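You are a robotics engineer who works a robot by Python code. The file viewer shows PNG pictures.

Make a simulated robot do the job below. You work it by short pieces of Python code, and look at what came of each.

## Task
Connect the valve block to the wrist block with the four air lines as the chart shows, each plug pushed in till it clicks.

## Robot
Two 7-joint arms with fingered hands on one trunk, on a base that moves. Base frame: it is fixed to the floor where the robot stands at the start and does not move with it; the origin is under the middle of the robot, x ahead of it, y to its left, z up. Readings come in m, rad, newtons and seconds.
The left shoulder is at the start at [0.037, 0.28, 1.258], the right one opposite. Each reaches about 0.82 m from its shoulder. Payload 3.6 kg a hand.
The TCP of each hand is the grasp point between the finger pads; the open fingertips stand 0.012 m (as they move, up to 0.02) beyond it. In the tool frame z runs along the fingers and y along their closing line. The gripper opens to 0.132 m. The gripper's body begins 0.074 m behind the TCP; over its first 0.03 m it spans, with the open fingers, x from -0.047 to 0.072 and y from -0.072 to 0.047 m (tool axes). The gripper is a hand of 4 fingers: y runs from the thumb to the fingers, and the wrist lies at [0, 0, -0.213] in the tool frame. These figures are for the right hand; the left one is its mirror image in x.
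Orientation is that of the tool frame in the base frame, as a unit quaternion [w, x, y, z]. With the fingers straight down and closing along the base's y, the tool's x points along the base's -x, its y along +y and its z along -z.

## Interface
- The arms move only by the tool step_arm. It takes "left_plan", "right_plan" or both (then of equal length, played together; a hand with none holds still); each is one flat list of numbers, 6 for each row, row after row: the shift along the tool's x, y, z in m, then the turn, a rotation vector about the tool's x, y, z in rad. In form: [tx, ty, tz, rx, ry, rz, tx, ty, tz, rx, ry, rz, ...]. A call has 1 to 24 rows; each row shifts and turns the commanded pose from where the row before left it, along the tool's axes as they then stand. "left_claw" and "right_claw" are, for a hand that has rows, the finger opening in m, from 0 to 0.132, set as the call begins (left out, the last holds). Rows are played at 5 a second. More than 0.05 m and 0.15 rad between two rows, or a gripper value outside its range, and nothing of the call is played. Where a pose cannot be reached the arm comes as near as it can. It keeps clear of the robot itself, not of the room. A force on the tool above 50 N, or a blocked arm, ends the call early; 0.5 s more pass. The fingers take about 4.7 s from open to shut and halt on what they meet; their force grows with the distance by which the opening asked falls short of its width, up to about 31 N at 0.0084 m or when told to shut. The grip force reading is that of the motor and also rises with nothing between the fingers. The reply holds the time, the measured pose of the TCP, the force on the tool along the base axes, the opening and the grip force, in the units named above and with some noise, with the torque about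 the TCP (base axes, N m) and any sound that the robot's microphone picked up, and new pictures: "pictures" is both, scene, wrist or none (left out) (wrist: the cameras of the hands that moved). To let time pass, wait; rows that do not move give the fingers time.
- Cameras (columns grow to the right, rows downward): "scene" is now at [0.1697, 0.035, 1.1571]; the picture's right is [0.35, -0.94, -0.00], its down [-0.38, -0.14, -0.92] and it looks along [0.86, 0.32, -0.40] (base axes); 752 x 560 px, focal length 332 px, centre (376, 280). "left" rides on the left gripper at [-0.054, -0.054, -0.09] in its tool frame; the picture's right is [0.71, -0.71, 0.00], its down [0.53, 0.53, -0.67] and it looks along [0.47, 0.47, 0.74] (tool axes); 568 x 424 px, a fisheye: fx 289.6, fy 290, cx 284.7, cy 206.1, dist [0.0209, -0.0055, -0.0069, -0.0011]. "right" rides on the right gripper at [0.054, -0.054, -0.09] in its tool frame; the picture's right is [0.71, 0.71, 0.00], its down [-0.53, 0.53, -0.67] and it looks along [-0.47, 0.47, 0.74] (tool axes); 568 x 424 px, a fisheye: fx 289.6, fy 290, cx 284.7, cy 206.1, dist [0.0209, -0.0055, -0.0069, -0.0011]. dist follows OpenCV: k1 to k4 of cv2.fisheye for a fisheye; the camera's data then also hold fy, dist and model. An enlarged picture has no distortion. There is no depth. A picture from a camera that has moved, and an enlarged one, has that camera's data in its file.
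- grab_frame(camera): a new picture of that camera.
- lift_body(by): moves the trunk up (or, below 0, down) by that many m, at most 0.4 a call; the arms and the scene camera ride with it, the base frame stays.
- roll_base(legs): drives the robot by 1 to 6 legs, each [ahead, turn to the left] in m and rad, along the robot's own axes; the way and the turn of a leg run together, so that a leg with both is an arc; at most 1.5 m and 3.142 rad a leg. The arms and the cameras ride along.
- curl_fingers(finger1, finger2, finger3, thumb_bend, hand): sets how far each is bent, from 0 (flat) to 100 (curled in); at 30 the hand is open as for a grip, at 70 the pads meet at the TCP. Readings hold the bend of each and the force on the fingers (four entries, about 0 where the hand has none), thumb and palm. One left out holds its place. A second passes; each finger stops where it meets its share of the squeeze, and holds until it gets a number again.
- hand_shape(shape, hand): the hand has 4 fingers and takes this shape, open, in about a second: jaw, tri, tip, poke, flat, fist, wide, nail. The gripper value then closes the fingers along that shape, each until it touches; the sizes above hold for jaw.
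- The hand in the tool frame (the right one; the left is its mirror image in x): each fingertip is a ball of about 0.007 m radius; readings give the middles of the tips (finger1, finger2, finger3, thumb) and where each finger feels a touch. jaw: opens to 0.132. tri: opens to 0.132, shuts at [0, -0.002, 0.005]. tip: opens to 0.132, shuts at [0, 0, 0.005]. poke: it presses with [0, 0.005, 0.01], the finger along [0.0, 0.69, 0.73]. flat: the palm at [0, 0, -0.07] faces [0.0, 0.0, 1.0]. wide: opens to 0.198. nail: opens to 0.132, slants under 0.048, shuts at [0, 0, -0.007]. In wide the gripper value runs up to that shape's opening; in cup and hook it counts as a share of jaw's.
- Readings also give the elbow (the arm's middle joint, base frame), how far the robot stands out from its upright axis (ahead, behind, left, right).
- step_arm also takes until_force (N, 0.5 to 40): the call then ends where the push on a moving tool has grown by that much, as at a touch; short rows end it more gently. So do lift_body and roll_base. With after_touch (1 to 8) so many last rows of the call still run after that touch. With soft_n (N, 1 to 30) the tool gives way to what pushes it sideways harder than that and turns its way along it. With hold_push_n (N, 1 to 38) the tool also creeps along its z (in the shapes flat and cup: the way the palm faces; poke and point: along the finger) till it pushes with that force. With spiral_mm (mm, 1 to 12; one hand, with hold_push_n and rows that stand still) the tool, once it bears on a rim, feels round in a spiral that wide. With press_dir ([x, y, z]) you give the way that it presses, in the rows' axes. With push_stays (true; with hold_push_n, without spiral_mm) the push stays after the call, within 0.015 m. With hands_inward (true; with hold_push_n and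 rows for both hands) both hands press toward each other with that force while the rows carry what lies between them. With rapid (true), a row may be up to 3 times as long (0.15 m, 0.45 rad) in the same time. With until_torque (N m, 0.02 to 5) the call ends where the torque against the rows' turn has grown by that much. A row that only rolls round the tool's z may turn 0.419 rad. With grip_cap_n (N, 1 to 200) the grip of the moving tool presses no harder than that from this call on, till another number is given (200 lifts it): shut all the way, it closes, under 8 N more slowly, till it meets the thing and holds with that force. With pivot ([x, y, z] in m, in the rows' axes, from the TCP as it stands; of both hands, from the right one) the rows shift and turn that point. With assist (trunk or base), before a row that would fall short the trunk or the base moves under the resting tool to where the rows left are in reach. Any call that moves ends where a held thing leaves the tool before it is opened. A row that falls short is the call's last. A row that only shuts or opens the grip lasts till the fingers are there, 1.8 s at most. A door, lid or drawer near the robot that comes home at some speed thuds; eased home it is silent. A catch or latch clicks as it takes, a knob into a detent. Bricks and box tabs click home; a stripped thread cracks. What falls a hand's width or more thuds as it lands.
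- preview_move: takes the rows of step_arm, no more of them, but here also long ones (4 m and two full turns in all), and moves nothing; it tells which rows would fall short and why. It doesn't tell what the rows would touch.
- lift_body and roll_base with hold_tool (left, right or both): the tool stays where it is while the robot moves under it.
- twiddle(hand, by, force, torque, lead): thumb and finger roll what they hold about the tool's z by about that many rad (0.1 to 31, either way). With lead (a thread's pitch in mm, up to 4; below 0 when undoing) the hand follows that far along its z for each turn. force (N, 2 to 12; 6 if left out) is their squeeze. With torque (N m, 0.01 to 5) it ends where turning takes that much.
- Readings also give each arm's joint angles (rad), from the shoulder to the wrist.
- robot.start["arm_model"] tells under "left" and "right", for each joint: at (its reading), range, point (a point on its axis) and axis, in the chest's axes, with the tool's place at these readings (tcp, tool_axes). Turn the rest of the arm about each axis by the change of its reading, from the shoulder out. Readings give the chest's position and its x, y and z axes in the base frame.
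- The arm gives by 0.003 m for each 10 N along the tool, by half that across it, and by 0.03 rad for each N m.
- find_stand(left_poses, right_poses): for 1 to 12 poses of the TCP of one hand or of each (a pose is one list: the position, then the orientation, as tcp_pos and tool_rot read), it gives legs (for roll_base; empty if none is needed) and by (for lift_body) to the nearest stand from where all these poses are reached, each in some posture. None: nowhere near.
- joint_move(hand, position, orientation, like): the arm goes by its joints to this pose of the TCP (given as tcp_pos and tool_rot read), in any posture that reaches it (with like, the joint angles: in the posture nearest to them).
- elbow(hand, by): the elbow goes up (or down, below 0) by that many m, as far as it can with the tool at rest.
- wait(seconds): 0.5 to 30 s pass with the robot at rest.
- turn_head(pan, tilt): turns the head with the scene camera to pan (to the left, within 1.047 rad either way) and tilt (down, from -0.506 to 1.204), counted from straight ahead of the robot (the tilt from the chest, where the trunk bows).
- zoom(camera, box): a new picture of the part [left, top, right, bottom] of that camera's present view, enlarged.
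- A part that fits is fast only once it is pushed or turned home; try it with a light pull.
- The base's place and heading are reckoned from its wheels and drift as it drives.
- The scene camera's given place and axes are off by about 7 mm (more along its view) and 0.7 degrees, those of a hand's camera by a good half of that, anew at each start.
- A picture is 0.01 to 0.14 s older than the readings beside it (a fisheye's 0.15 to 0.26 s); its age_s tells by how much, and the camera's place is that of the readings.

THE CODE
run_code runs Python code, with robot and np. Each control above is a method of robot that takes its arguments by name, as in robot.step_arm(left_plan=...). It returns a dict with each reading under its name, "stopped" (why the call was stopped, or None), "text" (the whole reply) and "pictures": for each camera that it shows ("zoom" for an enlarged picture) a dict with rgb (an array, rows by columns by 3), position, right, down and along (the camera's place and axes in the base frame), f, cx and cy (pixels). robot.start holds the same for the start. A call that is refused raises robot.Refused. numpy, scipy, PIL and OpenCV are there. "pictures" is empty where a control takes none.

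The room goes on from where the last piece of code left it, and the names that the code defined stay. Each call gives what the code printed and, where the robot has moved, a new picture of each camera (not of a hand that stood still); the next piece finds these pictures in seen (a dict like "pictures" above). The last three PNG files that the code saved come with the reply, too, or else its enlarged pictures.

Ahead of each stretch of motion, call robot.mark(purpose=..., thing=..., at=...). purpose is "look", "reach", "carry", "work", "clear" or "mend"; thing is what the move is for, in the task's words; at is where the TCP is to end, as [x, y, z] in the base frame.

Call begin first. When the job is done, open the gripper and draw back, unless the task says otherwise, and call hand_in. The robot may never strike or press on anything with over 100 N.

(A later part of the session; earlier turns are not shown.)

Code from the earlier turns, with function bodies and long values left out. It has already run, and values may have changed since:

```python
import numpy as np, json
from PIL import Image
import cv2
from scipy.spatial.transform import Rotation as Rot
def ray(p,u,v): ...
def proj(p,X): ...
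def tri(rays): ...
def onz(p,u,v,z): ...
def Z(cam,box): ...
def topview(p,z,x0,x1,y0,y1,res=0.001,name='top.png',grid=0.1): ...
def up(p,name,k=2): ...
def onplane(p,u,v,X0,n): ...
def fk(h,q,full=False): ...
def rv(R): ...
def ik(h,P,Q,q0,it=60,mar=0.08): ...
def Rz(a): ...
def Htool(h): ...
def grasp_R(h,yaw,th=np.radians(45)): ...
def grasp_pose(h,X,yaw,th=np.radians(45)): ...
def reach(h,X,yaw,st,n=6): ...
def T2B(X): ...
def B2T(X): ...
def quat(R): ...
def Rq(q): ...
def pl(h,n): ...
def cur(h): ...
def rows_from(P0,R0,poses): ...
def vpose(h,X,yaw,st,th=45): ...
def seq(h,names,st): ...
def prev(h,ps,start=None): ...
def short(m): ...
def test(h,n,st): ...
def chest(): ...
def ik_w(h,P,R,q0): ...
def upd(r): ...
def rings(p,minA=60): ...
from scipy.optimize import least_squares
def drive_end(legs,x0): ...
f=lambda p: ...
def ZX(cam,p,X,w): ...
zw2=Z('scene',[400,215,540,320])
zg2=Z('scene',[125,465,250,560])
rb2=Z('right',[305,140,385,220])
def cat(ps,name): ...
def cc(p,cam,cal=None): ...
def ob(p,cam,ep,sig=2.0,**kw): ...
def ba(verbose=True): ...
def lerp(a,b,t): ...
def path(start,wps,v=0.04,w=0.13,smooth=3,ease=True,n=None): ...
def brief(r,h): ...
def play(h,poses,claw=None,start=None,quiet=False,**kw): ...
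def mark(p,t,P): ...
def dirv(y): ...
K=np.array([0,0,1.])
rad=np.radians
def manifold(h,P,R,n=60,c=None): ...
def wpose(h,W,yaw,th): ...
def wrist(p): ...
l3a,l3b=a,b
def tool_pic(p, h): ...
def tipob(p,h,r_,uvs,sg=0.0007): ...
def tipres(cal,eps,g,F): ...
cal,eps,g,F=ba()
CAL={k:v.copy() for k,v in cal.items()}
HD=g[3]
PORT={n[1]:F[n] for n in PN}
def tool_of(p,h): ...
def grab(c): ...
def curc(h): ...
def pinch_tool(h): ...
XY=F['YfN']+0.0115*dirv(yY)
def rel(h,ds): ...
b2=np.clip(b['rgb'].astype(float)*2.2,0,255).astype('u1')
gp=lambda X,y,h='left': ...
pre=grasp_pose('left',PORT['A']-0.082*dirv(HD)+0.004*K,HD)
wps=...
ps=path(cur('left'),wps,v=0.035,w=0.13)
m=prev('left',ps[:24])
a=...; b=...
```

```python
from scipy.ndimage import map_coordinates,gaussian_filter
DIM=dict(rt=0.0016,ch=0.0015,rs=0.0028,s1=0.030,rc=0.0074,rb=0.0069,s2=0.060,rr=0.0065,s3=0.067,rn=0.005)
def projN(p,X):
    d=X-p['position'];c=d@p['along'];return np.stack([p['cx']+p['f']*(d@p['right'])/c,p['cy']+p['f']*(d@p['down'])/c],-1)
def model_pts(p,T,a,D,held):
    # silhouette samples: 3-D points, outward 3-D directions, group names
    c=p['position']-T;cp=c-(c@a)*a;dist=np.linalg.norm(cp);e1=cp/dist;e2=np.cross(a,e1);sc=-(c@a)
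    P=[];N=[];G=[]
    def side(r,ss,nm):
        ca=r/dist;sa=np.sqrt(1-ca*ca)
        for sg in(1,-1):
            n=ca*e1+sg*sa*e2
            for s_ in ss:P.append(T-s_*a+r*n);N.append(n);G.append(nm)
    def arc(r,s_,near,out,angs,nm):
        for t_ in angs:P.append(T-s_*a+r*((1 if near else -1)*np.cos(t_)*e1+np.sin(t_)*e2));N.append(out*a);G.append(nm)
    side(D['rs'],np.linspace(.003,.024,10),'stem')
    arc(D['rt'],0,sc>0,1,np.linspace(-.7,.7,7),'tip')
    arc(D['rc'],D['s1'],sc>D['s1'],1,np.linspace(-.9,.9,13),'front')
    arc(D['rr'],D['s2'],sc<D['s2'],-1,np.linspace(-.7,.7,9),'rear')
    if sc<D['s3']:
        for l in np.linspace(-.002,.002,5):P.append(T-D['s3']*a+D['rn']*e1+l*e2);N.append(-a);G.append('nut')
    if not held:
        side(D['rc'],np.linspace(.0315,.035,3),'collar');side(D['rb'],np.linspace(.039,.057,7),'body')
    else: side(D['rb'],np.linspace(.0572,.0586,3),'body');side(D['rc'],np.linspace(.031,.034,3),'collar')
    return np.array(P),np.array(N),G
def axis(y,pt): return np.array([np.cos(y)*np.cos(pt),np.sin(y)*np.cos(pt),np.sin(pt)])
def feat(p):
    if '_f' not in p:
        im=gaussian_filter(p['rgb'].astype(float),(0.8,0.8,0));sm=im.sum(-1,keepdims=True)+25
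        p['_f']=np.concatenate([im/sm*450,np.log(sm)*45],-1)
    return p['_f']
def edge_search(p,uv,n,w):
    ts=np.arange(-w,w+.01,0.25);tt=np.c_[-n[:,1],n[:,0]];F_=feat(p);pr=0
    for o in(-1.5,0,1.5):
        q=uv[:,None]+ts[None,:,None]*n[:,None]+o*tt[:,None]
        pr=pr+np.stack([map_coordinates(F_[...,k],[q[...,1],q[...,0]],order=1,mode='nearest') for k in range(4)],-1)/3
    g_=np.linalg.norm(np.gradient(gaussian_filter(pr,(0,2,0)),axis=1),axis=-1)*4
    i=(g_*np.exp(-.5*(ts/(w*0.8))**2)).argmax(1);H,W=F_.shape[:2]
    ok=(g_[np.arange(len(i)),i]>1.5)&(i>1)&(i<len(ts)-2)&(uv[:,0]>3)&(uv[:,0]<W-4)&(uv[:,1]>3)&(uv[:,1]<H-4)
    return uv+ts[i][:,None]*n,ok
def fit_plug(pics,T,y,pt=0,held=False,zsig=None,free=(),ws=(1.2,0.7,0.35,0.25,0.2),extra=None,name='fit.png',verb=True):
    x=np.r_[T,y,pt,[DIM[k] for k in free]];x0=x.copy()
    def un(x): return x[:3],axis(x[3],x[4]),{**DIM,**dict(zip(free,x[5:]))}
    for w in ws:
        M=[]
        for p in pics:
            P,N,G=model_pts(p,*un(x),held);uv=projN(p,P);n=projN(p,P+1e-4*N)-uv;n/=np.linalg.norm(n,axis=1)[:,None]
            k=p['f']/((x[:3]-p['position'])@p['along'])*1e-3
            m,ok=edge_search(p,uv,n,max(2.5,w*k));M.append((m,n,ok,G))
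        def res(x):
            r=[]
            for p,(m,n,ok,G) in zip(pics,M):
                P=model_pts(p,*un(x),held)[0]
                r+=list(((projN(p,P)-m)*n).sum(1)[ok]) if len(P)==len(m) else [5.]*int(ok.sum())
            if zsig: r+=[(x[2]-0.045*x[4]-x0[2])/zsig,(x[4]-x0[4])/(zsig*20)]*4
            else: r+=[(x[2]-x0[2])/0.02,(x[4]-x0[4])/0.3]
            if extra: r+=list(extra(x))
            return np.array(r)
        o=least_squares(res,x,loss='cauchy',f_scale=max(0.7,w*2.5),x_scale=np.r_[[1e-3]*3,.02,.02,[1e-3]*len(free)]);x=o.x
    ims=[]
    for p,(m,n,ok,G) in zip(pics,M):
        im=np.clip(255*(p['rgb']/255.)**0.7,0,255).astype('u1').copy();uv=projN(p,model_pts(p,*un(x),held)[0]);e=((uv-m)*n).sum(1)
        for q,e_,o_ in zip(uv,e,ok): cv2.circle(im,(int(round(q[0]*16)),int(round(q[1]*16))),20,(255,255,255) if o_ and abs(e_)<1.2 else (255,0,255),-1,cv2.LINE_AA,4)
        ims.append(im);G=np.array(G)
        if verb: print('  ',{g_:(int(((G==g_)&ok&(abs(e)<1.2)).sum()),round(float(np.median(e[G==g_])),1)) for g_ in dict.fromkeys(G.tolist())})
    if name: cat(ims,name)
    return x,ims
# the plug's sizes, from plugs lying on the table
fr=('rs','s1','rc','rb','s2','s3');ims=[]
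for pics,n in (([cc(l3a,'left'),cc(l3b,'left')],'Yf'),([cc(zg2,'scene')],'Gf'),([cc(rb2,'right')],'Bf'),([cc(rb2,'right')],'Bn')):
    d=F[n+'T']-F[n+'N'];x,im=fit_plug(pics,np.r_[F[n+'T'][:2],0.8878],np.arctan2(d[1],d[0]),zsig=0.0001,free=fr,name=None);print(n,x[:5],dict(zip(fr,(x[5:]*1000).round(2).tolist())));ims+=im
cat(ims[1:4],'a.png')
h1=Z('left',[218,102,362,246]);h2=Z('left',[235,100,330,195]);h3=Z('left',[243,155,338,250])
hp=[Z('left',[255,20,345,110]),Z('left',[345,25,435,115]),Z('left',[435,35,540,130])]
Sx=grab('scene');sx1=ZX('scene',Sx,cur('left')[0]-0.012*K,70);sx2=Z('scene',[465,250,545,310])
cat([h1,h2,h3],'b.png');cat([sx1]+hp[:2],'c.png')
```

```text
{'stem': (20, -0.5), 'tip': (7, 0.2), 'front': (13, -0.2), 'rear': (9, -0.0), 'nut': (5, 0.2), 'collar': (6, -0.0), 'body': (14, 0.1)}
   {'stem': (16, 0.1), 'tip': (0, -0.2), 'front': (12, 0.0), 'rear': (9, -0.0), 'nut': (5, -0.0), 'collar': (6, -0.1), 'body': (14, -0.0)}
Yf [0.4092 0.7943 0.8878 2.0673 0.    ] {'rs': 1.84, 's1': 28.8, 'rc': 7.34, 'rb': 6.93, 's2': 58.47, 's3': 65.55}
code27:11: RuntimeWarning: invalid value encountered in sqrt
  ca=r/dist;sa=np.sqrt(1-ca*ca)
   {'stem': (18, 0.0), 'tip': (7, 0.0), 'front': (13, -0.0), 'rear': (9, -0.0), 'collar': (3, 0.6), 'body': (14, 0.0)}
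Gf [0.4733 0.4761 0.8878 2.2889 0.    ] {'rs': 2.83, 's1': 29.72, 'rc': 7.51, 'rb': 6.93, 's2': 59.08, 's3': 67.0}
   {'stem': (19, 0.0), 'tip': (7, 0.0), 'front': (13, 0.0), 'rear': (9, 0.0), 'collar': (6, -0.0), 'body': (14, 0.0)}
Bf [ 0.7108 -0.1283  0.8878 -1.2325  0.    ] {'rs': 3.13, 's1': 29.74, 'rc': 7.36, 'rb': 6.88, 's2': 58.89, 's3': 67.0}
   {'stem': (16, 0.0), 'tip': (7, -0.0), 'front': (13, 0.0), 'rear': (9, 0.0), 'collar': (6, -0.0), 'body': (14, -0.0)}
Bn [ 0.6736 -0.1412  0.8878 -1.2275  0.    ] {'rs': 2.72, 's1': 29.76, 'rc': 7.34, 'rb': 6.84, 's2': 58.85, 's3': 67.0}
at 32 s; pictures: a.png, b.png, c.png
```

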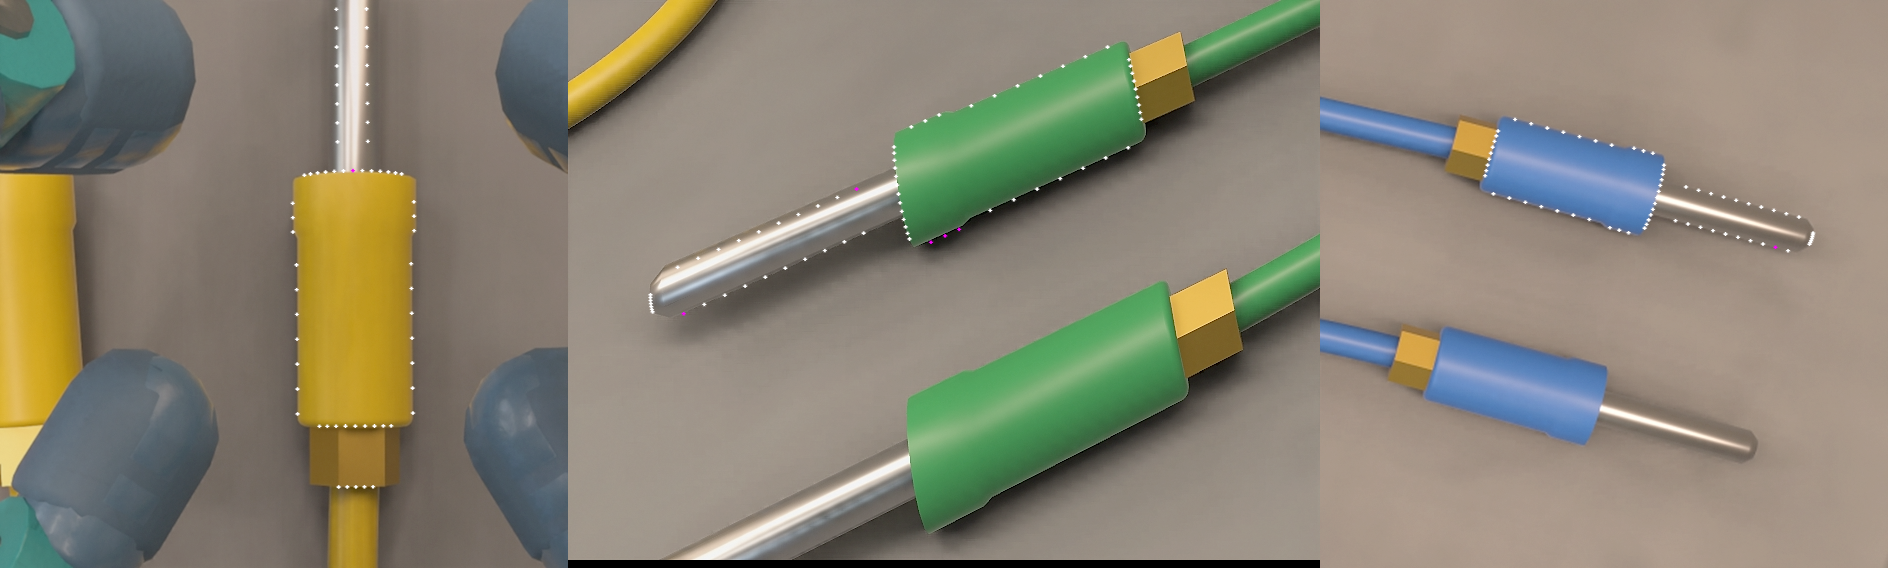

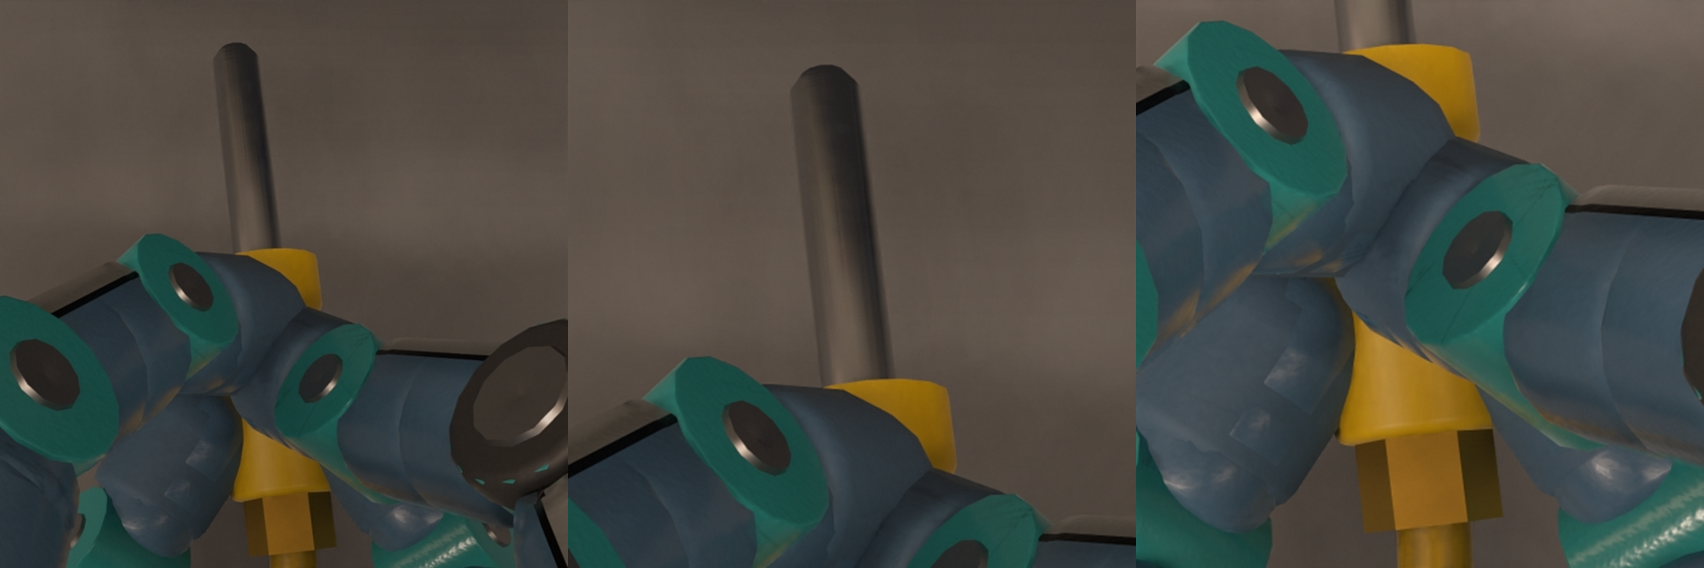

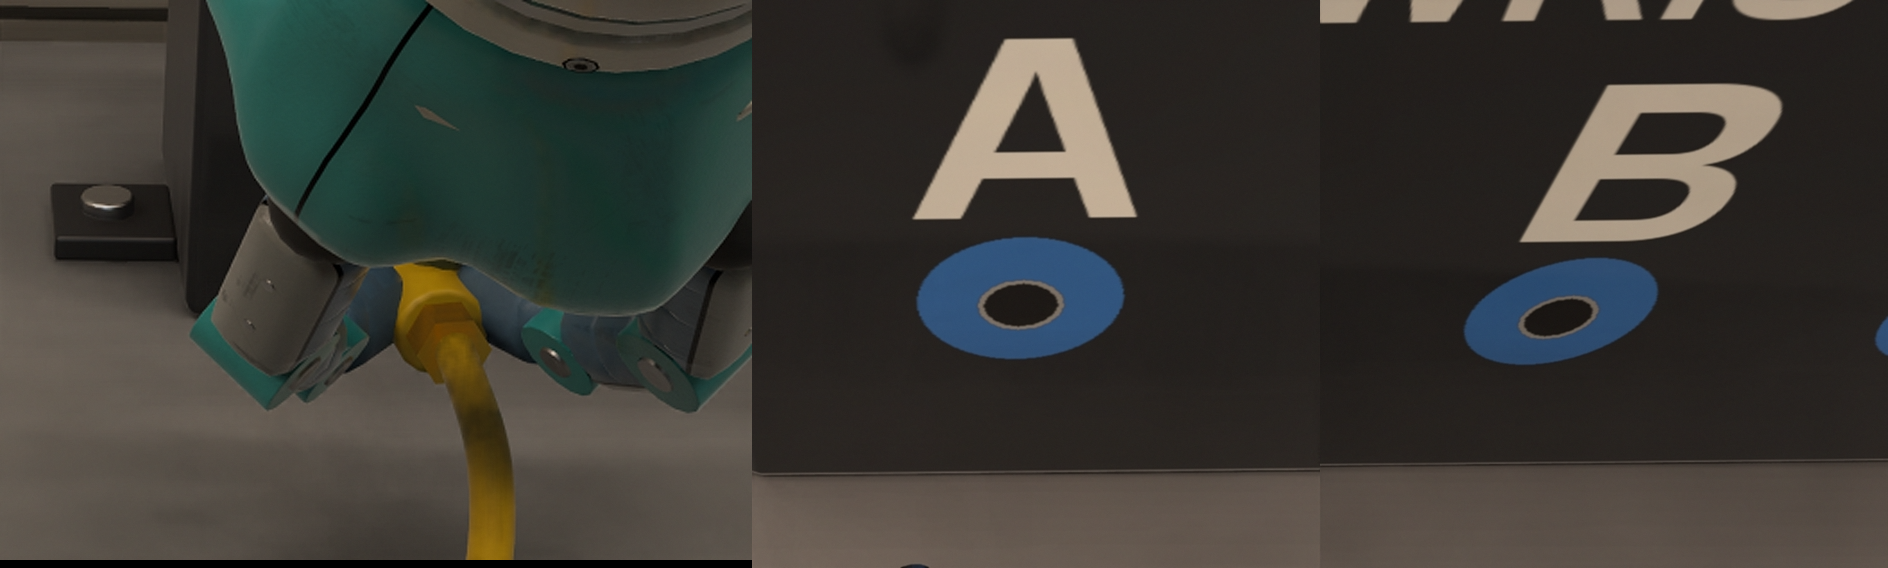

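```python
import os,glob
print(sorted(os.listdir('.')))
f_=sorted(glob.glob('*zoom.png'));print(Image.open(f_[-1]).info if f_ else None)
def ringfit(p):
    # outer edge of each whole blue ring, sub-pixel
    im=p['rgb'].astype(float);b=gaussian_filter(im[...,2]-im[...,0],0.7);out=[]
    for u,v,a_,b_ in rings(p,300):
        H,W=b.shape;th=np.linspace(0,2*np.pi,72,endpoint=False);rs=np.arange(a_*0.3,b_*0.5+6,0.2)
        U_=u+np.outer(np.cos(th),rs);V_=v+np.outer(np.sin(th),rs);pr=map_coordinates(b,[V_,U_],order=1,cval=np.nan)
        top=np.nanpercentile(pr,85);pts=[]
        for k in range(len(th)):
            j=np.where(pr[k]>top*0.45)[0]
            if len(j) and j[-1]<len(rs)-3 and np.isfinite(pr[k,j[-1]+2]):pts.append((U_[k,j[-1]],V_[k,j[-1]]))
        if len(pts)>60: out.append(np.array(pts))
    return out
def fit_ports(pics,block,verb=True,freez=True):
    names='1234' if block in '1234' else 'ABCD';obs=[]
    for p in pics:
        for pts in ringfit(p):
            c=pts.mean(0);ds=[np.linalg.norm(onplane(p,*c,PORT[n],dirv(HD))-PORT[n]) for n in names];i=int(np.argmin(ds))
            if ds[i]<0.022: obs.append((p,i,pts))
    i0=names.index(block)
    def res(x):
        r=[];n=dirv(x[3]);l=np.cross(K,n)
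        for p,i,pts in obs:
            C=x[:3]-l*0.05*(i-i0)
            d=np.outer((pts[:,0]-p['cx'])/p['f'],p['right'])+np.outer((pts[:,1]-p['cy'])/p['f'],p['down'])+p['along']
            X=p['position']+d*(((C-p['position'])@n)/(d@n))[:,None]
            r+=list((np.linalg.norm(X-C,axis=1)-x[4])/1e-4)
        return np.r_[r,(x[3]-HD)/0.02,(x[4]-RING)/RINGSIG]
    o=least_squares(res,np.r_[PORT[block],HD,RING],loss='soft_l1',x_scale=[1e-3]*3+[.01,1e-3])
    if verb:print('ports',[names[i] for _,i,_ in obs],o.x,'d',o.x[:3]-PORT[block],'rms',o.fun.std().round(2),'ring',round(o.x[4]*1000,3))
    return o.x[:3],o.x[3]
RING=0.0095;RINGSIG=0.001
XA,hA=fit_ports([cc(p,'left') for p in hp],'A')
fit_ports([cc(p,'left') for p in hp[:2]],'A')
fit_ports([cc(zw2,'scene')],'A');fit_ports([cc(sx2,'scene')],'A')
DIM.update(rs=0.003,rc=0.00745,rb=0.00695,s1=0.030,s2=0.060,s3=0.067,rr=0.006,rn=0.0052)
P,R=curc('left');T0=P+R@pinch_tool('left')+0.052*dirv(HD+0.1)
x,_=fit_plug([cc(p,'left') for p in(h1,h2,h3)],T0,HD+0.1,0,held=True,ws=(2,1.2,0.7,0.35,0.25,0.2));print(x,T0)
```

```text
['.link', '.mark', '.new', '.shown', 'a.png', 'b.png', 'c.png', 'now.json', 'pics', 'printed.txt', 'top.png']
None
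ports ['A', 'B', 'C', 'D'] [0.9112 0.268  0.9177 0.1648 0.0106] d [ 0.0004  0.0002 -0.0026] rms 0.8 ring 10.551
ports ['A', 'B'] [0.9108 0.2681 0.9184 0.1642 0.0105] d [-0.      0.0003 -0.0019] rms 0.32 ring 10.511
ports ['A', 'B', 'C', 'D'] [0.9103 0.2678 0.9204 0.1635 0.0105] d [-0.0005  0.      0.0001] rms 0.46 ring 10.53
ports ['C', 'D'] [0.9101 0.2677 0.9202 0.164  0.0105] d [-0.0007 -0.0001 -0.    ] rms 0.25 ring 10.538
   {'stem': (18, -0.1), 'tip': (7, 0.0), 'front': (11, 0.0), 'rear': (8, 0.0), 'nut': (0, 0.0), 'body': (4, 0.4), 'collar': (3, -0.0)}
   {'stem': (18, -0.1), 'tip': (7, 0.0), 'front': (11, 0.0), 'rear': (0, 0.0), 'nut': (0, 0.0), 'body': (0, -0.6), 'collar': (4, -0.5)}
   {'stem': (0, -0.1), 'tip': (0, 0.0), 'front': (11, 0.0), 'rear': (9, 0.0), 'nut': (0, -0.2), 'body': (4, -0.2), 'collar': (4, -0.3)}
[ 0.883   0.2752  0.9137  0.2845 -0.0408] [0.88   0.2726 0.9233]
at 32 s; pictures: fit.png
```

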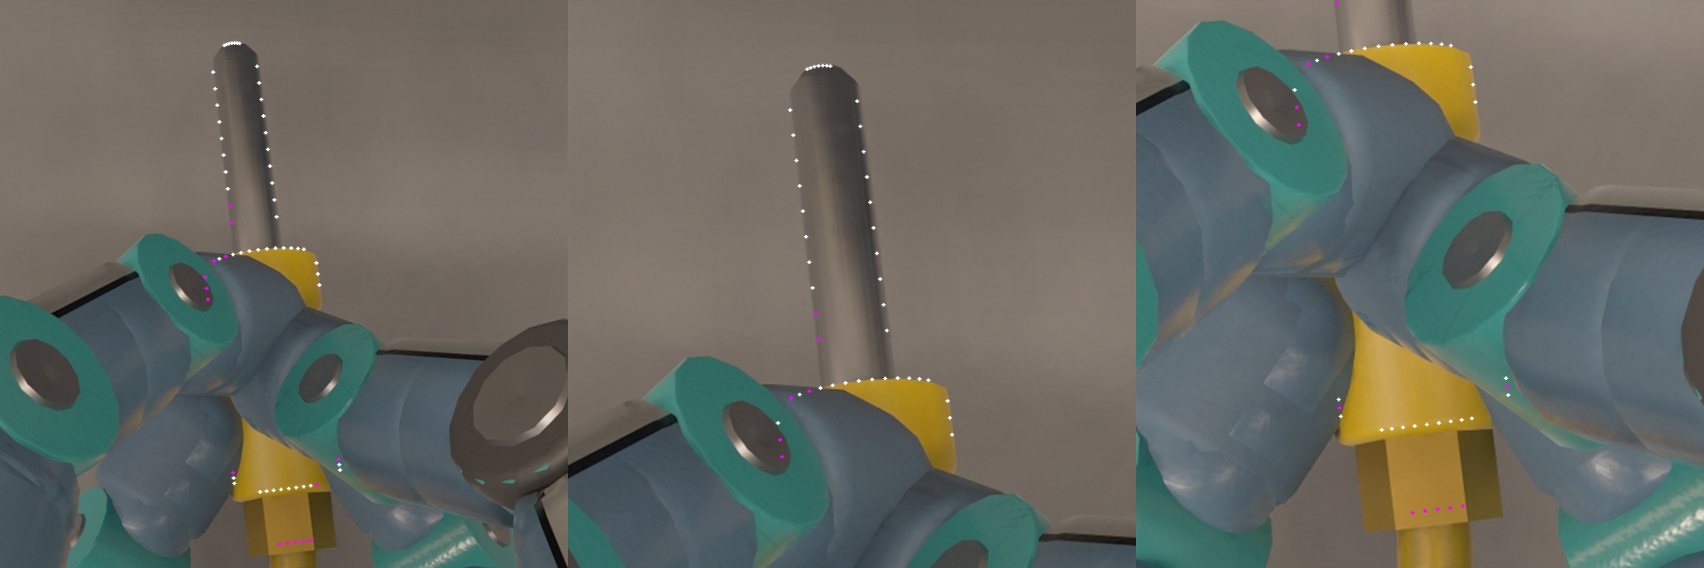

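```python
f_=sorted(glob.glob('pics/*zoom*'));print(f_);print(Image.open(f_[-1]).info)
def score(pics,x,held):
    tot=0
    for p in pics:
        P,N,G=model_pts(p,x[:3],axis(x[3],x[4]),DIM,held);uv=projN(p,P);n=projN(p,P+1e-4*N)-uv;n/=np.linalg.norm(n,axis=1)[:,None]
        F_=feat(p);sm=lambda q:np.stack([map_coordinates(F_[...,k],[q[:,1],q[:,0]],order=1,mode='constant') for k in range(4)],-1)
        e=np.sqrt(np.minimum(np.linalg.norm(sm(uv+1.2*n)-sm(uv-1.2*n),axis=1),40));G=np.array(G)
        tot+=sum(e[G==g_].mean()*(0.5 if g_ in('body','collar') and held else 1) for g_ in set(G))
    return tot
def fit_multi(pics,T,y,held=True,dzs=(-0.008,-0.004,0,0.004),pts=(-0.15,-0.07,0,0.07),show=4,**kw):
    c=pics[0]['position'];out=[]
    for dz in dzs:
        for pt in pts:
            T1=c+(T-c)*(T[2]+dz+0.05*pt-c[2])/(T[2]-c[2])
            x,_=fit_plug(pics[:1],T1,y,pt,held=held,ws=(1.0,0.5,0.3),name=None,verb=False,**kw);out.append((score(pics[:1],x,held),x))
    out.sort(key=lambda t:-t[0])
    for sc,x in out[:show]:print('    cand',round(sc,1),x)
    x=out[0][1];return fit_plug(pics,x[:3],x[3],x[4],held=held,ws=(0.3,0.2,0.15),**kw)[0]
x=fit_multi([cc(p,'left') for p in(h1,h2,h3)],T0+[0.001,0.002,-0.002],0.28);print(x)
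```

```text
['pics/002_zoom.json', 'pics/002_zoom.png', 'pics/003_zoom.json', 'pics/003_zoom.png', 'pics/004_zoom.json', 'pics/004_zoom.png', 'pics/005_zoom.json', 'pics/005_zoom.png', 'pics/006_zoom.json', 'pics/006_zoom.png', 'pics/007_zoom.json', 'pics/007_zoom.png', 'pics/008_zoom.json', 'pics/008_zoom.png', 'pics/009_zoom.json', 'pics/009_zoom.png', 'pics/010_zoom.json', 'pics/010_zoom.png', 'pics/073_zoom.json', 'pics/073_zoom.png', 'pics/074_zoom.json', 'pics/074_zoom.png', 'pics/075_zoom.json', 'pics/075_zoom.png', 'pics/078_zoom.json', 'pics/078_zoom.png', 'pics/079_zoom.json', 'pics/079_zoom.png', 'pics/080_zoom.json', 'pics/080_zoom.png', 'pics/081_zoom.json', 'pics/081_zoom.png', 'pics/082_zoom.json', 'pics/082_zoom.png', 'pics/083_zoom.json', 'pics/083_zoom.png', 'pics/084_zoom.json', 'pics/084_zoom.png', 'pics/085_zoom.json', 'pics/085_zoom.png', 'pics/086_zoom.json', 'pics/086_zoom.png', 'pics/087_zoom.json', 'pics/087_zoom.png', 'pics/096_zoom.json', 'pics/096_zoom.png', 'pics/097_zoom.json', 'pics/097_zoom.png', 'pics/102_zoom.json', 'pics/102_zoom.png', 'pics/103_zoom.json', 'pics/103_zoom.png', 'pics/108_zoom.json', 'pics/108_zoom.png', 'pics/109_zoom.json', 'pics/109_zoom.png', 'pics/113_zoom.json', 'pics/113_zoom.png', 'pics/114_zoom.json', 'pics/114_zoom.png', 'pics/119_zoom.json', 'pics/119_zoom.png', 'pics/121_zoom.json', 'pics/121_zoom.png', 'pics/123_zoom.json', 'pics/123_zoom.png', 'pics/124_zoom.json', 'pics/124_zoom.png', 'pics/125_zoom.json', 'pics/125_zoom.png', 'pics/126_zoom.json', 'pics/126_zoom.png', 'pics/127_zoom.json', 'pics/127_zoom.png', 'pics/128_zoom.json', 'pics/128_zoom.png', 'pics/130_zoom.json', 'pics/130_zoom.png', 'pics/131_zoom.json', 'pics/131_zoom.png']
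{}
    cand 25.2 [ 0.8822  0.275   0.9157  0.2825 -0.0598]
    cand 25.1 [ 0.8822  0.275   0.9156  0.2817 -0.0664]
    cand 25.1 [ 0.8822  0.275   0.9156  0.2823 -0.0681]
    cand 24.9 [ 0.8821  0.2749  0.9159  0.2821 -0.0633]
   {'stem': (20, -0.0), 'tip': (7, 0.0), 'front': (12, -0.1), 'rear': (8, -0.1), 'nut': (0, -1.4), 'body': (5, 0.5), 'collar': (4, 0.2)}
   {'stem': (18, 0.2), 'tip': (7, 0.0), 'front': (12, 0.2), 'rear': (0, -0.2), 'nut': (0, -0.3), 'body': (0, -1.3), 'collar': (4, -0.0)}
   {'stem': (0, -0.4), 'tip': (0, 0.0), 'front': (12, -0.1), 'rear': (9, 0.3), 'nut': (0, -0.1), 'body': (4, 0.1), 'collar': (4, -0.0)}
[ 0.8823  0.275   0.9154  0.2822 -0.0645]
at 32 s; pictures: fit.png
```

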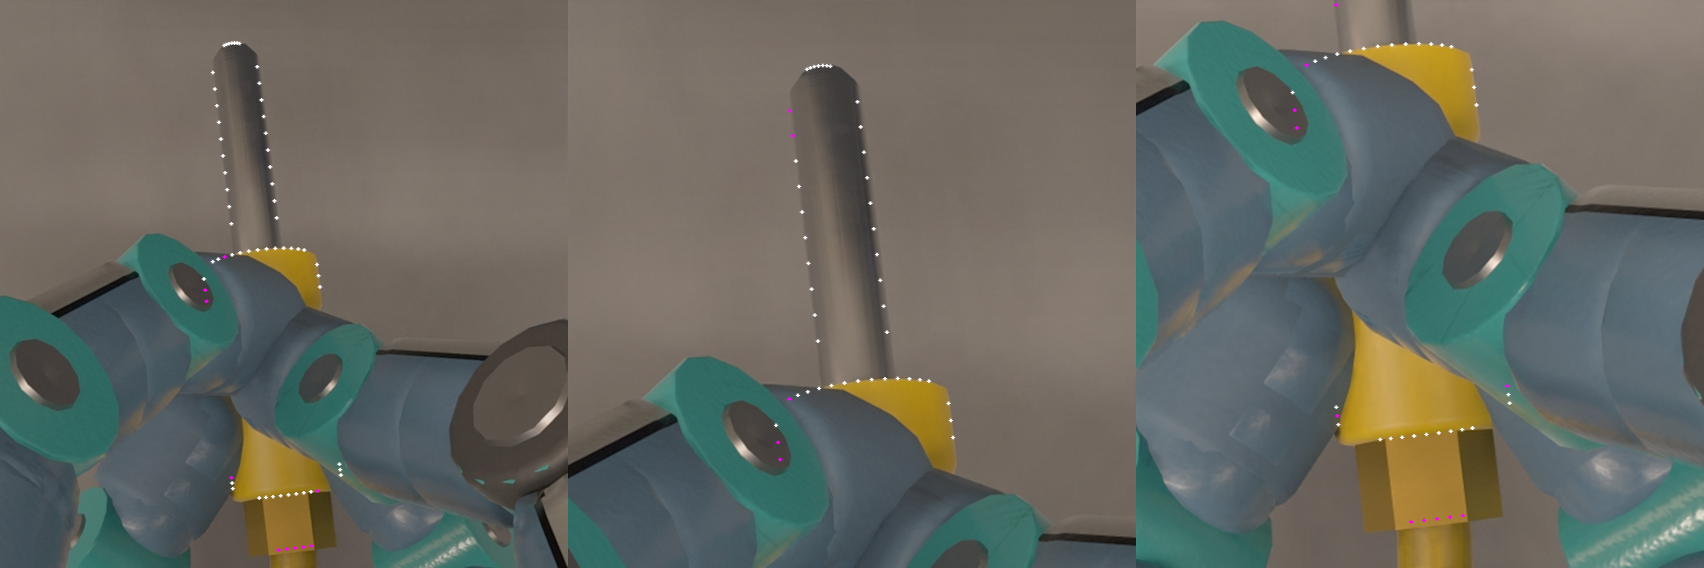

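```python
def load(n):
    d=json.load(open('pics/%03d_zoom.json'%n));p={k:(np.array(v) if isinstance(v,list) else v) for k,v in d.items()};p['rgb']=np.array(Image.open('pics/%03d_zoom.png'%n).convert('RGB'));return p
t1,t2=load(102),load(103);print(t1.keys())
pp=[cc(t1,'left'),cc(t2,'left')]
xt,im1=fit_plug(pp,np.r_[0.4088,0.7952,0.888],2.067,zsig=0.0001,free=('s1','rc','rb','s2','s3'),ws=(0.8,0.5,0.3,0.2),name=None);print(xt[:5],xt[5:]*1000)
xt,im2=fit_plug(pp,xt[:3],xt[3],ws=(0.5,0.3,0.2),name=None);print(xt)
def draw_plug(p,x,col=(255,255,255)):
    im=np.clip(255*(p['rgb']/255.)**0.6,0,255).astype('u1').copy();a=axis(x[3],x[4]);e1=np.cross(K,a);e1/=np.linalg.norm(e1);e2=np.cross(a,e1);th=np.linspace(0,2*np.pi,36)
    for s_,r_ in((0,.0016),(.002,.003),(.03,.0075),(.059,.007),(.067,.003),(.067,.0055)):
        for q in projN(p,x[:3]-s_*a+r_*(np.outer(np.cos(th),e1)+np.outer(np.sin(th),e2))):
            cv2.circle(im,(int(q[0]*16),int(q[1]*16)),9,col,-1,cv2.LINE_AA,4)
    return im
im=draw_plug(cc(sx1,'scene'),x)[170:430,320:560];cat([im1[0],cv2.resize(im,None,fx=3,fy=3,interpolation=cv2.INTER_CUBIC)],'a.png')
print('nut end by both cameras',tri([ray(cc(sx1,'scene'),456,355),ray(cc(h3,'left'),298,524)]),x[:3]-0.067*axis(x[3],x[4]))
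```

```text
dict_keys(['position', 'right', 'down', 'along', 'f', 'cx', 'cy', 'age_s', 'rgb'])
   {'stem': (6, 0.4), 'tip': (7, -0.0), 'front': (13, -0.3), 'rear': (9, 0.2), 'nut': (5, 0.1), 'collar': (6, 0.1), 'body': (14, -0.1)}
   {'stem': (0, -0.5), 'tip': (0, -0.0), 'front': (12, 0.1), 'rear': (7, -0.2), 'nut': (5, -0.1), 'collar': (6, -0.1), 'body': (14, 0.0)}
[0.4085 0.7947 0.888  2.0642 0.    ] [28.6937  7.2241  6.8717 58.7823 66.0554]
   {'stem': (6, 0.2), 'tip': (7, -0.0), 'front': (1, 0.7), 'rear': (2, 0.2), 'nut': (5, 0.5), 'collar': (6, 0.4), 'body': (14, -0.0)}
   {'stem': (0, -0.8), 'tip': (0, -0.1), 'front': (0, 1.3), 'rear': (0, -1.0), 'nut': (0, -1.5), 'collar': (6, 0.3), 'body': (14, -0.0)}
[0.4083 0.795  0.887  2.0653 0.0121]
nut end by both cameras (array([0.8177, 0.2565, 0.9225]), [0.00013202314438854124, 0.0001320231443885567]) [0.8181 0.2564 0.9197]
at 32 s; pictures: a.png
```

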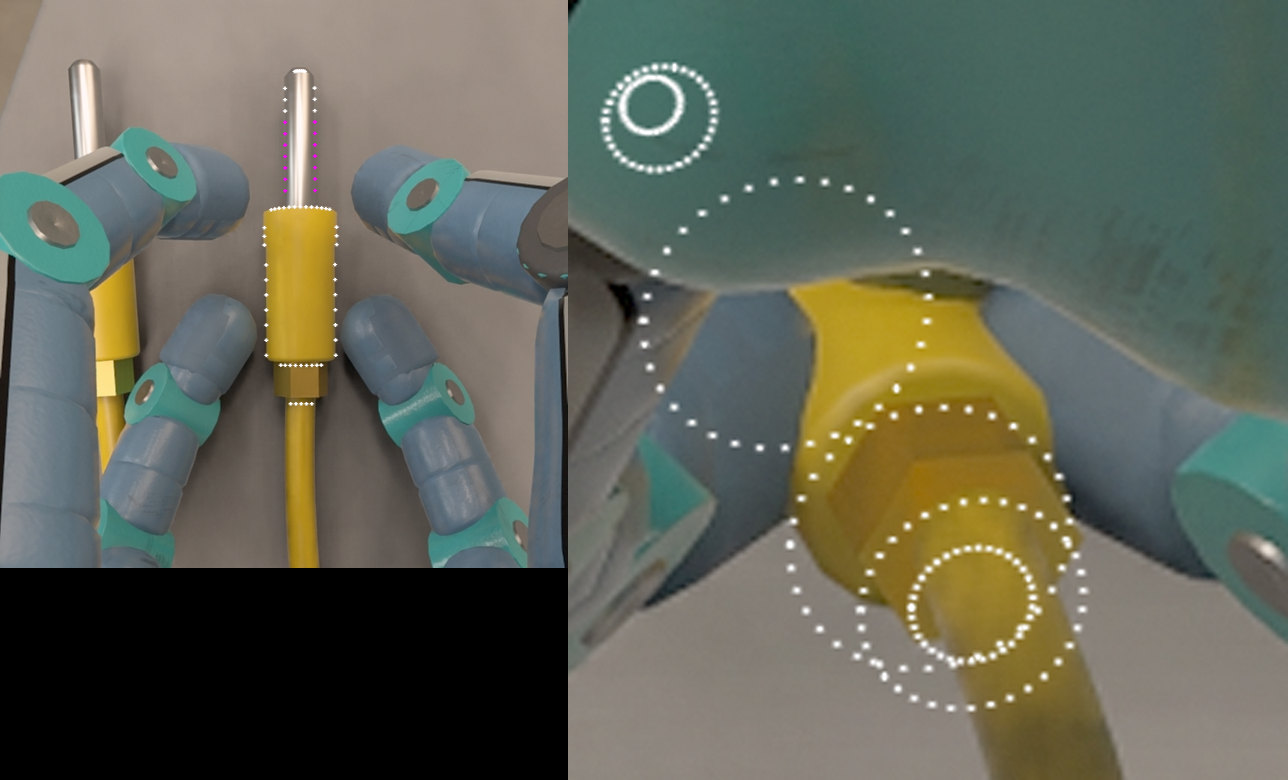

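```python
CAL['left'][2]-=0.0024;DIM.update(rc=0.00748,rb=0.00698);RING=0.01052;RINGSIG=0.00002
def measure(h,port,guess,verb=True,multi=False):
    W=grab(h);P,R=tool_of(W,h);Wc=cc(W,h);T=P+R@guess[0];a=R@guess[1]
    pics=[cc(ZX(h,Wc,T-0.033*a,150),h),cc(ZX(h,Wc,T-0.016*a,95),h),cc(ZX(h,Wc,T-0.049*a,100),h)]
    names='1234' if port in '1234' else 'ABCD';i=names.index(port)
    pz=[cc(ZX(h,Wc,PORT[n],92),h) for n in names[max(0,i-2):i+3] if n not in DONE]
    y,pt=np.arctan2(a[1],a[0]),np.arcsin(a[2])
    if multi: x=fit_multi(pics,T,y,verb=verb,show=3)
    else: x=fit_plug(pics,T,y,pt,held=True,ws=(1.2,0.7,0.35,0.25,0.2),verb=verb)[0]
    X,hd=fit_ports(pz,port,verb)
    a=axis(x[3],x[4]);e=Rz(-HD)@(x[:3]-X)
    print('tip-port mm',(e*1000).round(2),'yaw',round(x[3]-HD,4),'pitch',round(x[4],4),' in tool',Htool(h).T@R.T@(x[:3]-P),Htool(h).T@R.T@a)
    return dict(h=h,P=P,R=R,T=x[:3],a=a,X=X,hd=hd,g=(R.T@(x[:3]-P),R.T@a),pics=pics,x=x,pz=pz)
def aligned(m,dist,dz=0,dl=0):
    n=dirv(HD);ax=np.cross(m['a'],n);D=Rot.from_rotvec(ax/max(np.linalg.norm(ax),1e-9)*np.arccos(np.clip(m['a']@n,-1,1))).as_matrix()
    R=D@m['R'];return m['X']-dist*n+dz*K+dl*np.cross(K,n)-R@m['g'][0],R
DONE=[]
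P,R=curc('left');xx=x.copy();xx[2]+=0.0024
m=measure('left','A',(R.T@(xx[:3]-P),R.T@axis(x[3],x[4])))
tgt=aligned(m,0.017);ps=path((m['P'],m['R']),[tgt],v=0.005,w=0.04)
r=play('left',ps,start=(m['P'],m['R']))
m=measure('left','A',m['g'])
```

```text
{'stem': (20, 0.0), 'tip': (7, -0.0), 'front': (12, -0.2), 'rear': (9, 0.2), 'nut': (1, -1.3), 'body': (5, 0.5), 'collar': (4, 0.3)}
   {'stem': (18, 0.1), 'tip': (7, 0.2), 'front': (11, 0.0), 'rear': (0, -0.1), 'nut': (0, -0.1), 'body': (0, 0.7), 'collar': (4, 0.1)}
   {'stem': (1, 0.2), 'tip': (0, -0.3), 'front': (12, 0.3), 'rear': (9, -0.1), 'nut': (0, -0.6), 'body': (3, 0.5), 'collar': (4, -0.1)}
ports ['A', 'B', 'C'] [0.9109 0.268  0.9203 0.1649 0.0105] d [0.0001 0.0002 0.    ] rms 0.57 ring 10.548
tip-port mm [-27.23  11.59  -2.48] yaw 0.1191 pitch -0.0652  in tool [0.0205 0.0075 0.0472] [0.655  0.1234 0.7455]
stopped: None t 33.2
  tcp_pos [0.844, 0.2542, 0.936] | force [-0.7, -0.2, -1.5] | ft_torque [-0.01, -0.03, 0.02] | width 0.0045 | grasp_force 21.6 | bend [70.0, 65.0, 67.0, 70.0] | finger forces [0.0, 25.5, 20.2, 0.0, 0.0, 0.1] | fingertips [[-0.0072, 0.0004, 0.0048], [-0.0007, 0.0162, 0.0052], [0.0128, -0.0005, 0.0035], [0.0002, -0.0004, 0.0025]] | joint angles [1.264, 0.389, -1.475, 1.189, -2.646, 1.162, 0.85]
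  * left_touch : [None, [0.0031, 0.0142, 0.0073], [0.0112, 0.0042, 0.0071], None]
  * left joints allow a turn about the tool's z of : [4.363, -2.269]
   {'stem': (19, 0.2), 'tip': (7, -0.2), 'front': (12, -0.2), 'rear': (9, 0.4), 'nut': (2, -1.3), 'body': (4, 0.4), 'collar': (4, 0.2)}
   {'stem': (19, 0.2), 'tip': (7, 0.1), 'front': (12, 0.0), 'rear': (0, -0.1), 'nut': (0, -0.1), 'body': (0, 1.0), 'collar': (4, 0.1)}
   {'stem': (1, -0.0), 'tip': (0, 0.1), 'front': (12, 0.3), 'rear': (8, -0.1), 'nut': (0, -0.6), 'body': (2, 0.7), 'collar': (4, -0.1)}
ports ['A', 'B', 'C'] [0.9107 0.268  0.9195 0.1661 0.0106] d [-0.0001  0.0002 -0.0008] rms 0.8 ring 10.553
tip-port mm [-17.68  -0.8    0.27] yaw 0.0065 pitch -0.0033  in tool [0.0206 0.0074 0.0471] [0.6567 0.1206 0.7444]
at 33 s; pictures: scene, left, fit.png
```

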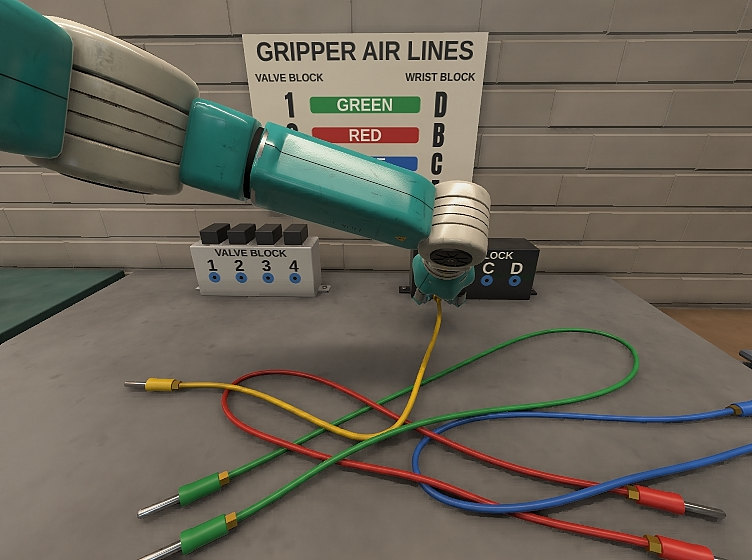

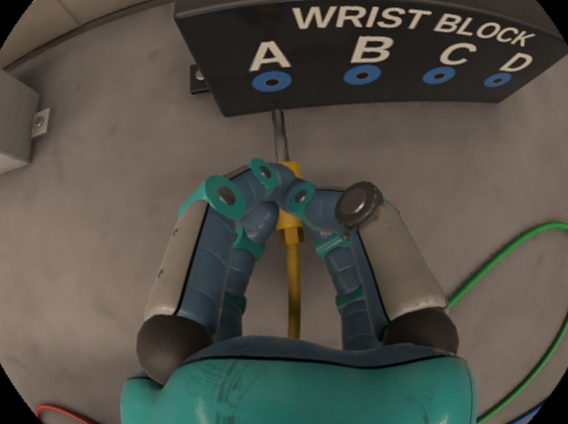

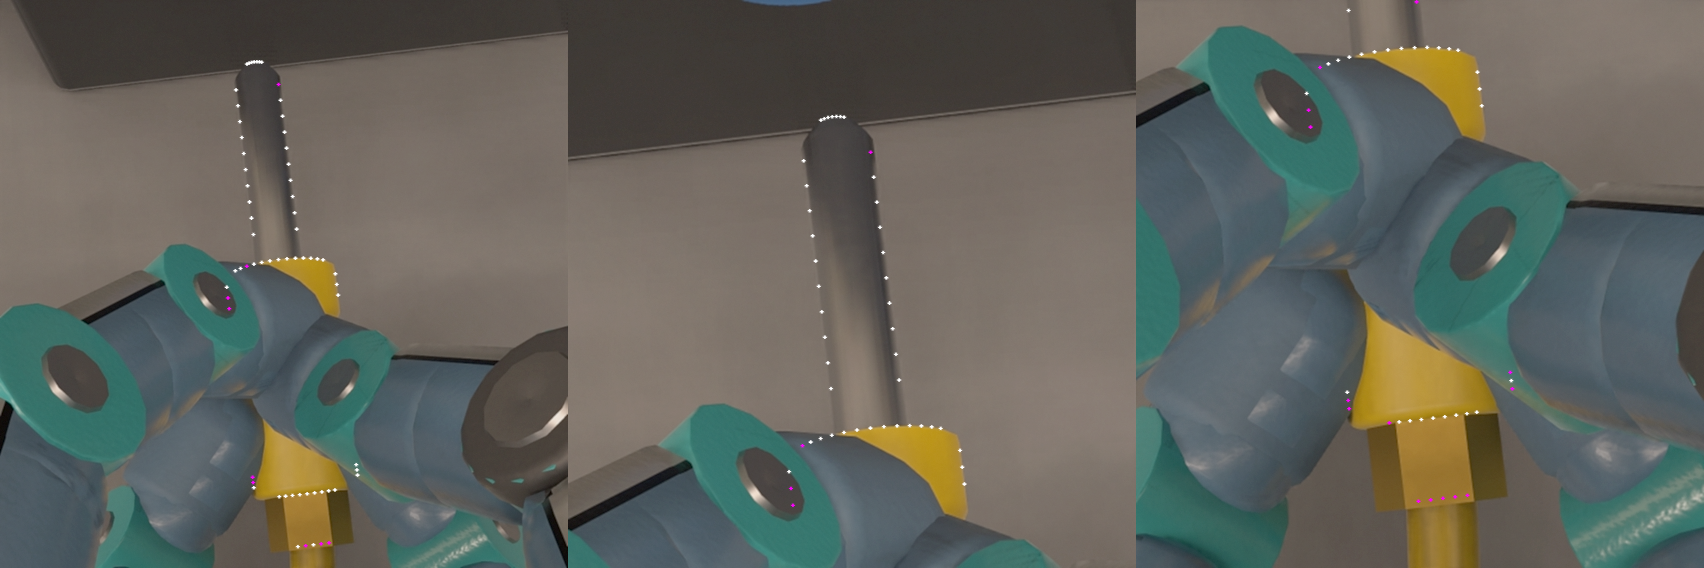

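```python
def tipnow(m):
    P,R=curc(m['h']);return (Rz(-HD)@(P+R@m['g'][0]-m['X'])*1000).round(1)
def look(h,name='a.png'):
    a=Z(h,[180,60,390,270]);S=grab('scene');b=ZX('scene',S,cur(h)[0]-0.012*K,90)
    g_=lambda p:np.clip(255*(p['rgb']/255.)**0.7,0,255).astype('u1')
    cat([g_(a),g_(b)],name);return a,b
mark('work','push yellow plug into port A',aligned(m,-0.028)[0])
ps=[aligned(m,d/1000) for d in (13,8,4,2,0.5,-1,-2.5,-4,-6,-8,-10,-12)]
r=play('left',ps,start=(m['P'],m['R']),until_force=4);print(tipnow(m));look('left');
```

```text
stopped: None t 36.1
  tcp_pos [0.8719, 0.2591, 0.9348] | force [-3.2, -0.1, -0.8] | ft_torque [0.01, 0.04, 0.0] | width 0.0045 | grasp_force 31.0 | bend [70.0, 65.0, 67.0, 70.0] | finger forces [0.0, 28.2, 22.8, 0.0, 0.1, 0.1] | fingertips [[-0.0072, 0.0004, 0.0048], [-0.0007, 0.0162, 0.0052], [0.0128, -0.0005, 0.0035], [0.0002, 0.001, 0.0018]] | joint angles [1.271, 0.361, -1.468, 1.049, -2.62, 1.063, 0.777]
  * left_touch : [None, [0.0029, 0.014, 0.0067], [0.0111, 0.0039, 0.0078], None]
  * left joints allow a turn about the tool's z of : [4.363, -2.443]
[10.4 -1.8  0.2]
at 36 s; pictures: scene, left, a.png
```

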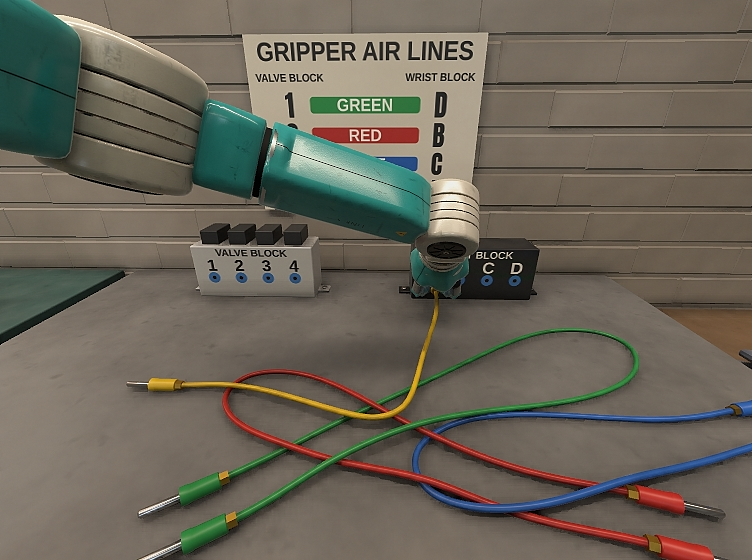

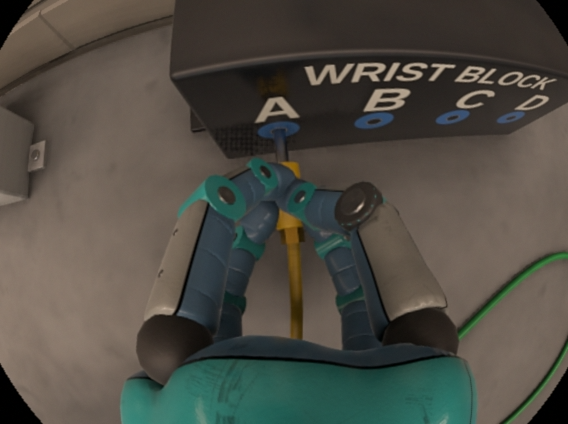

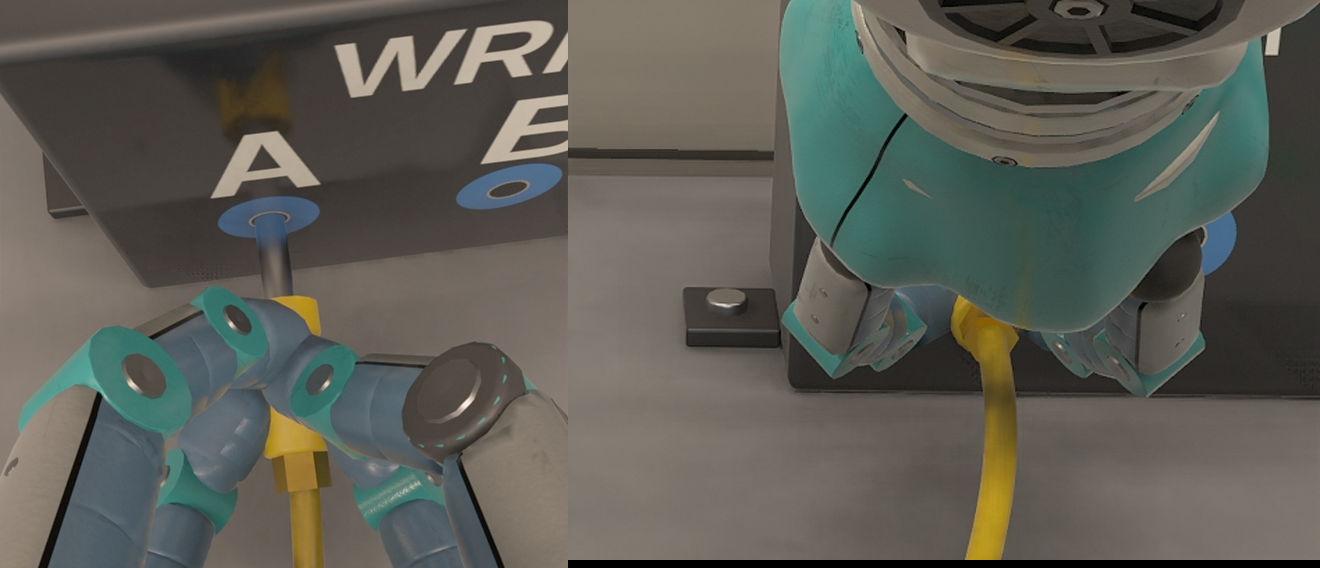

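```python
n=dirv(HD)
r=play('left',rel('left',[n*0.0015*k for k in range(1,15)]),until_force=15);print(tipnow(m));print(r['text'][:300]);look('left');
```

```text
stopped: stopped in row 13 (left hand): the force on the tool changed by as much as was asked; the commanded pose now lies on the row's line, as far along as the tool got t 39.2
  tcp_pos [0.8819, 0.2584, 0.9347] | force [-4.1, 1.6, 1.2] | ft_torque [0.05, 0.0, 0.01] | width 0.0052 | grasp_force 30.9 | bend [71.0, 64.0, 68.0, 72.0] | finger forces [0.1, 37.0, 29.6, 0.0, 0.0, 0.0] | fingertips [[-0.0074, -0.0006, 0.0042], [0.0, 0.0175, 0.0054], [0.0123, 0.0, 0.0038], [0.0, 0.002, 0.0013]] | joint angles [1.276, 0.335, -1.457, 0.969, -2.587, 1.021, 0.724]
  * left_touch : [None, [0.0041, 0.0152, 0.0075], [0.0103, 0.0041, 0.0102], None]
  * left joints allow a turn about the tool's z of : [4.189, -2.443]
  * stopped in row 13 (left hand) : the force on the tool changed by as much as was asked; the commanded pose now lies on the row's line, as far along as the tool got
[21.3 -2.9 -0.9]
time_s: 39.2
left_tcp_pos: [0.8819, 0.2584, 0.9347]
left_tool_rot: [0.378, -0.364, 0.839, -0.145]
left_force: [-4.1, 1.6, 1.2]
left_ft_torque: [0.05, 0.0, 0.01]
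left_width: 0.0052
left_grasp_force: 30.9
left_shape: jaw
left_bend: [71.0, 64.0, 68.0, 72.0]
left_finger forces: [0.1, 37.0, 29.6, 0.0, 0.
at 39 s; pictures: scene, left, a.png
```

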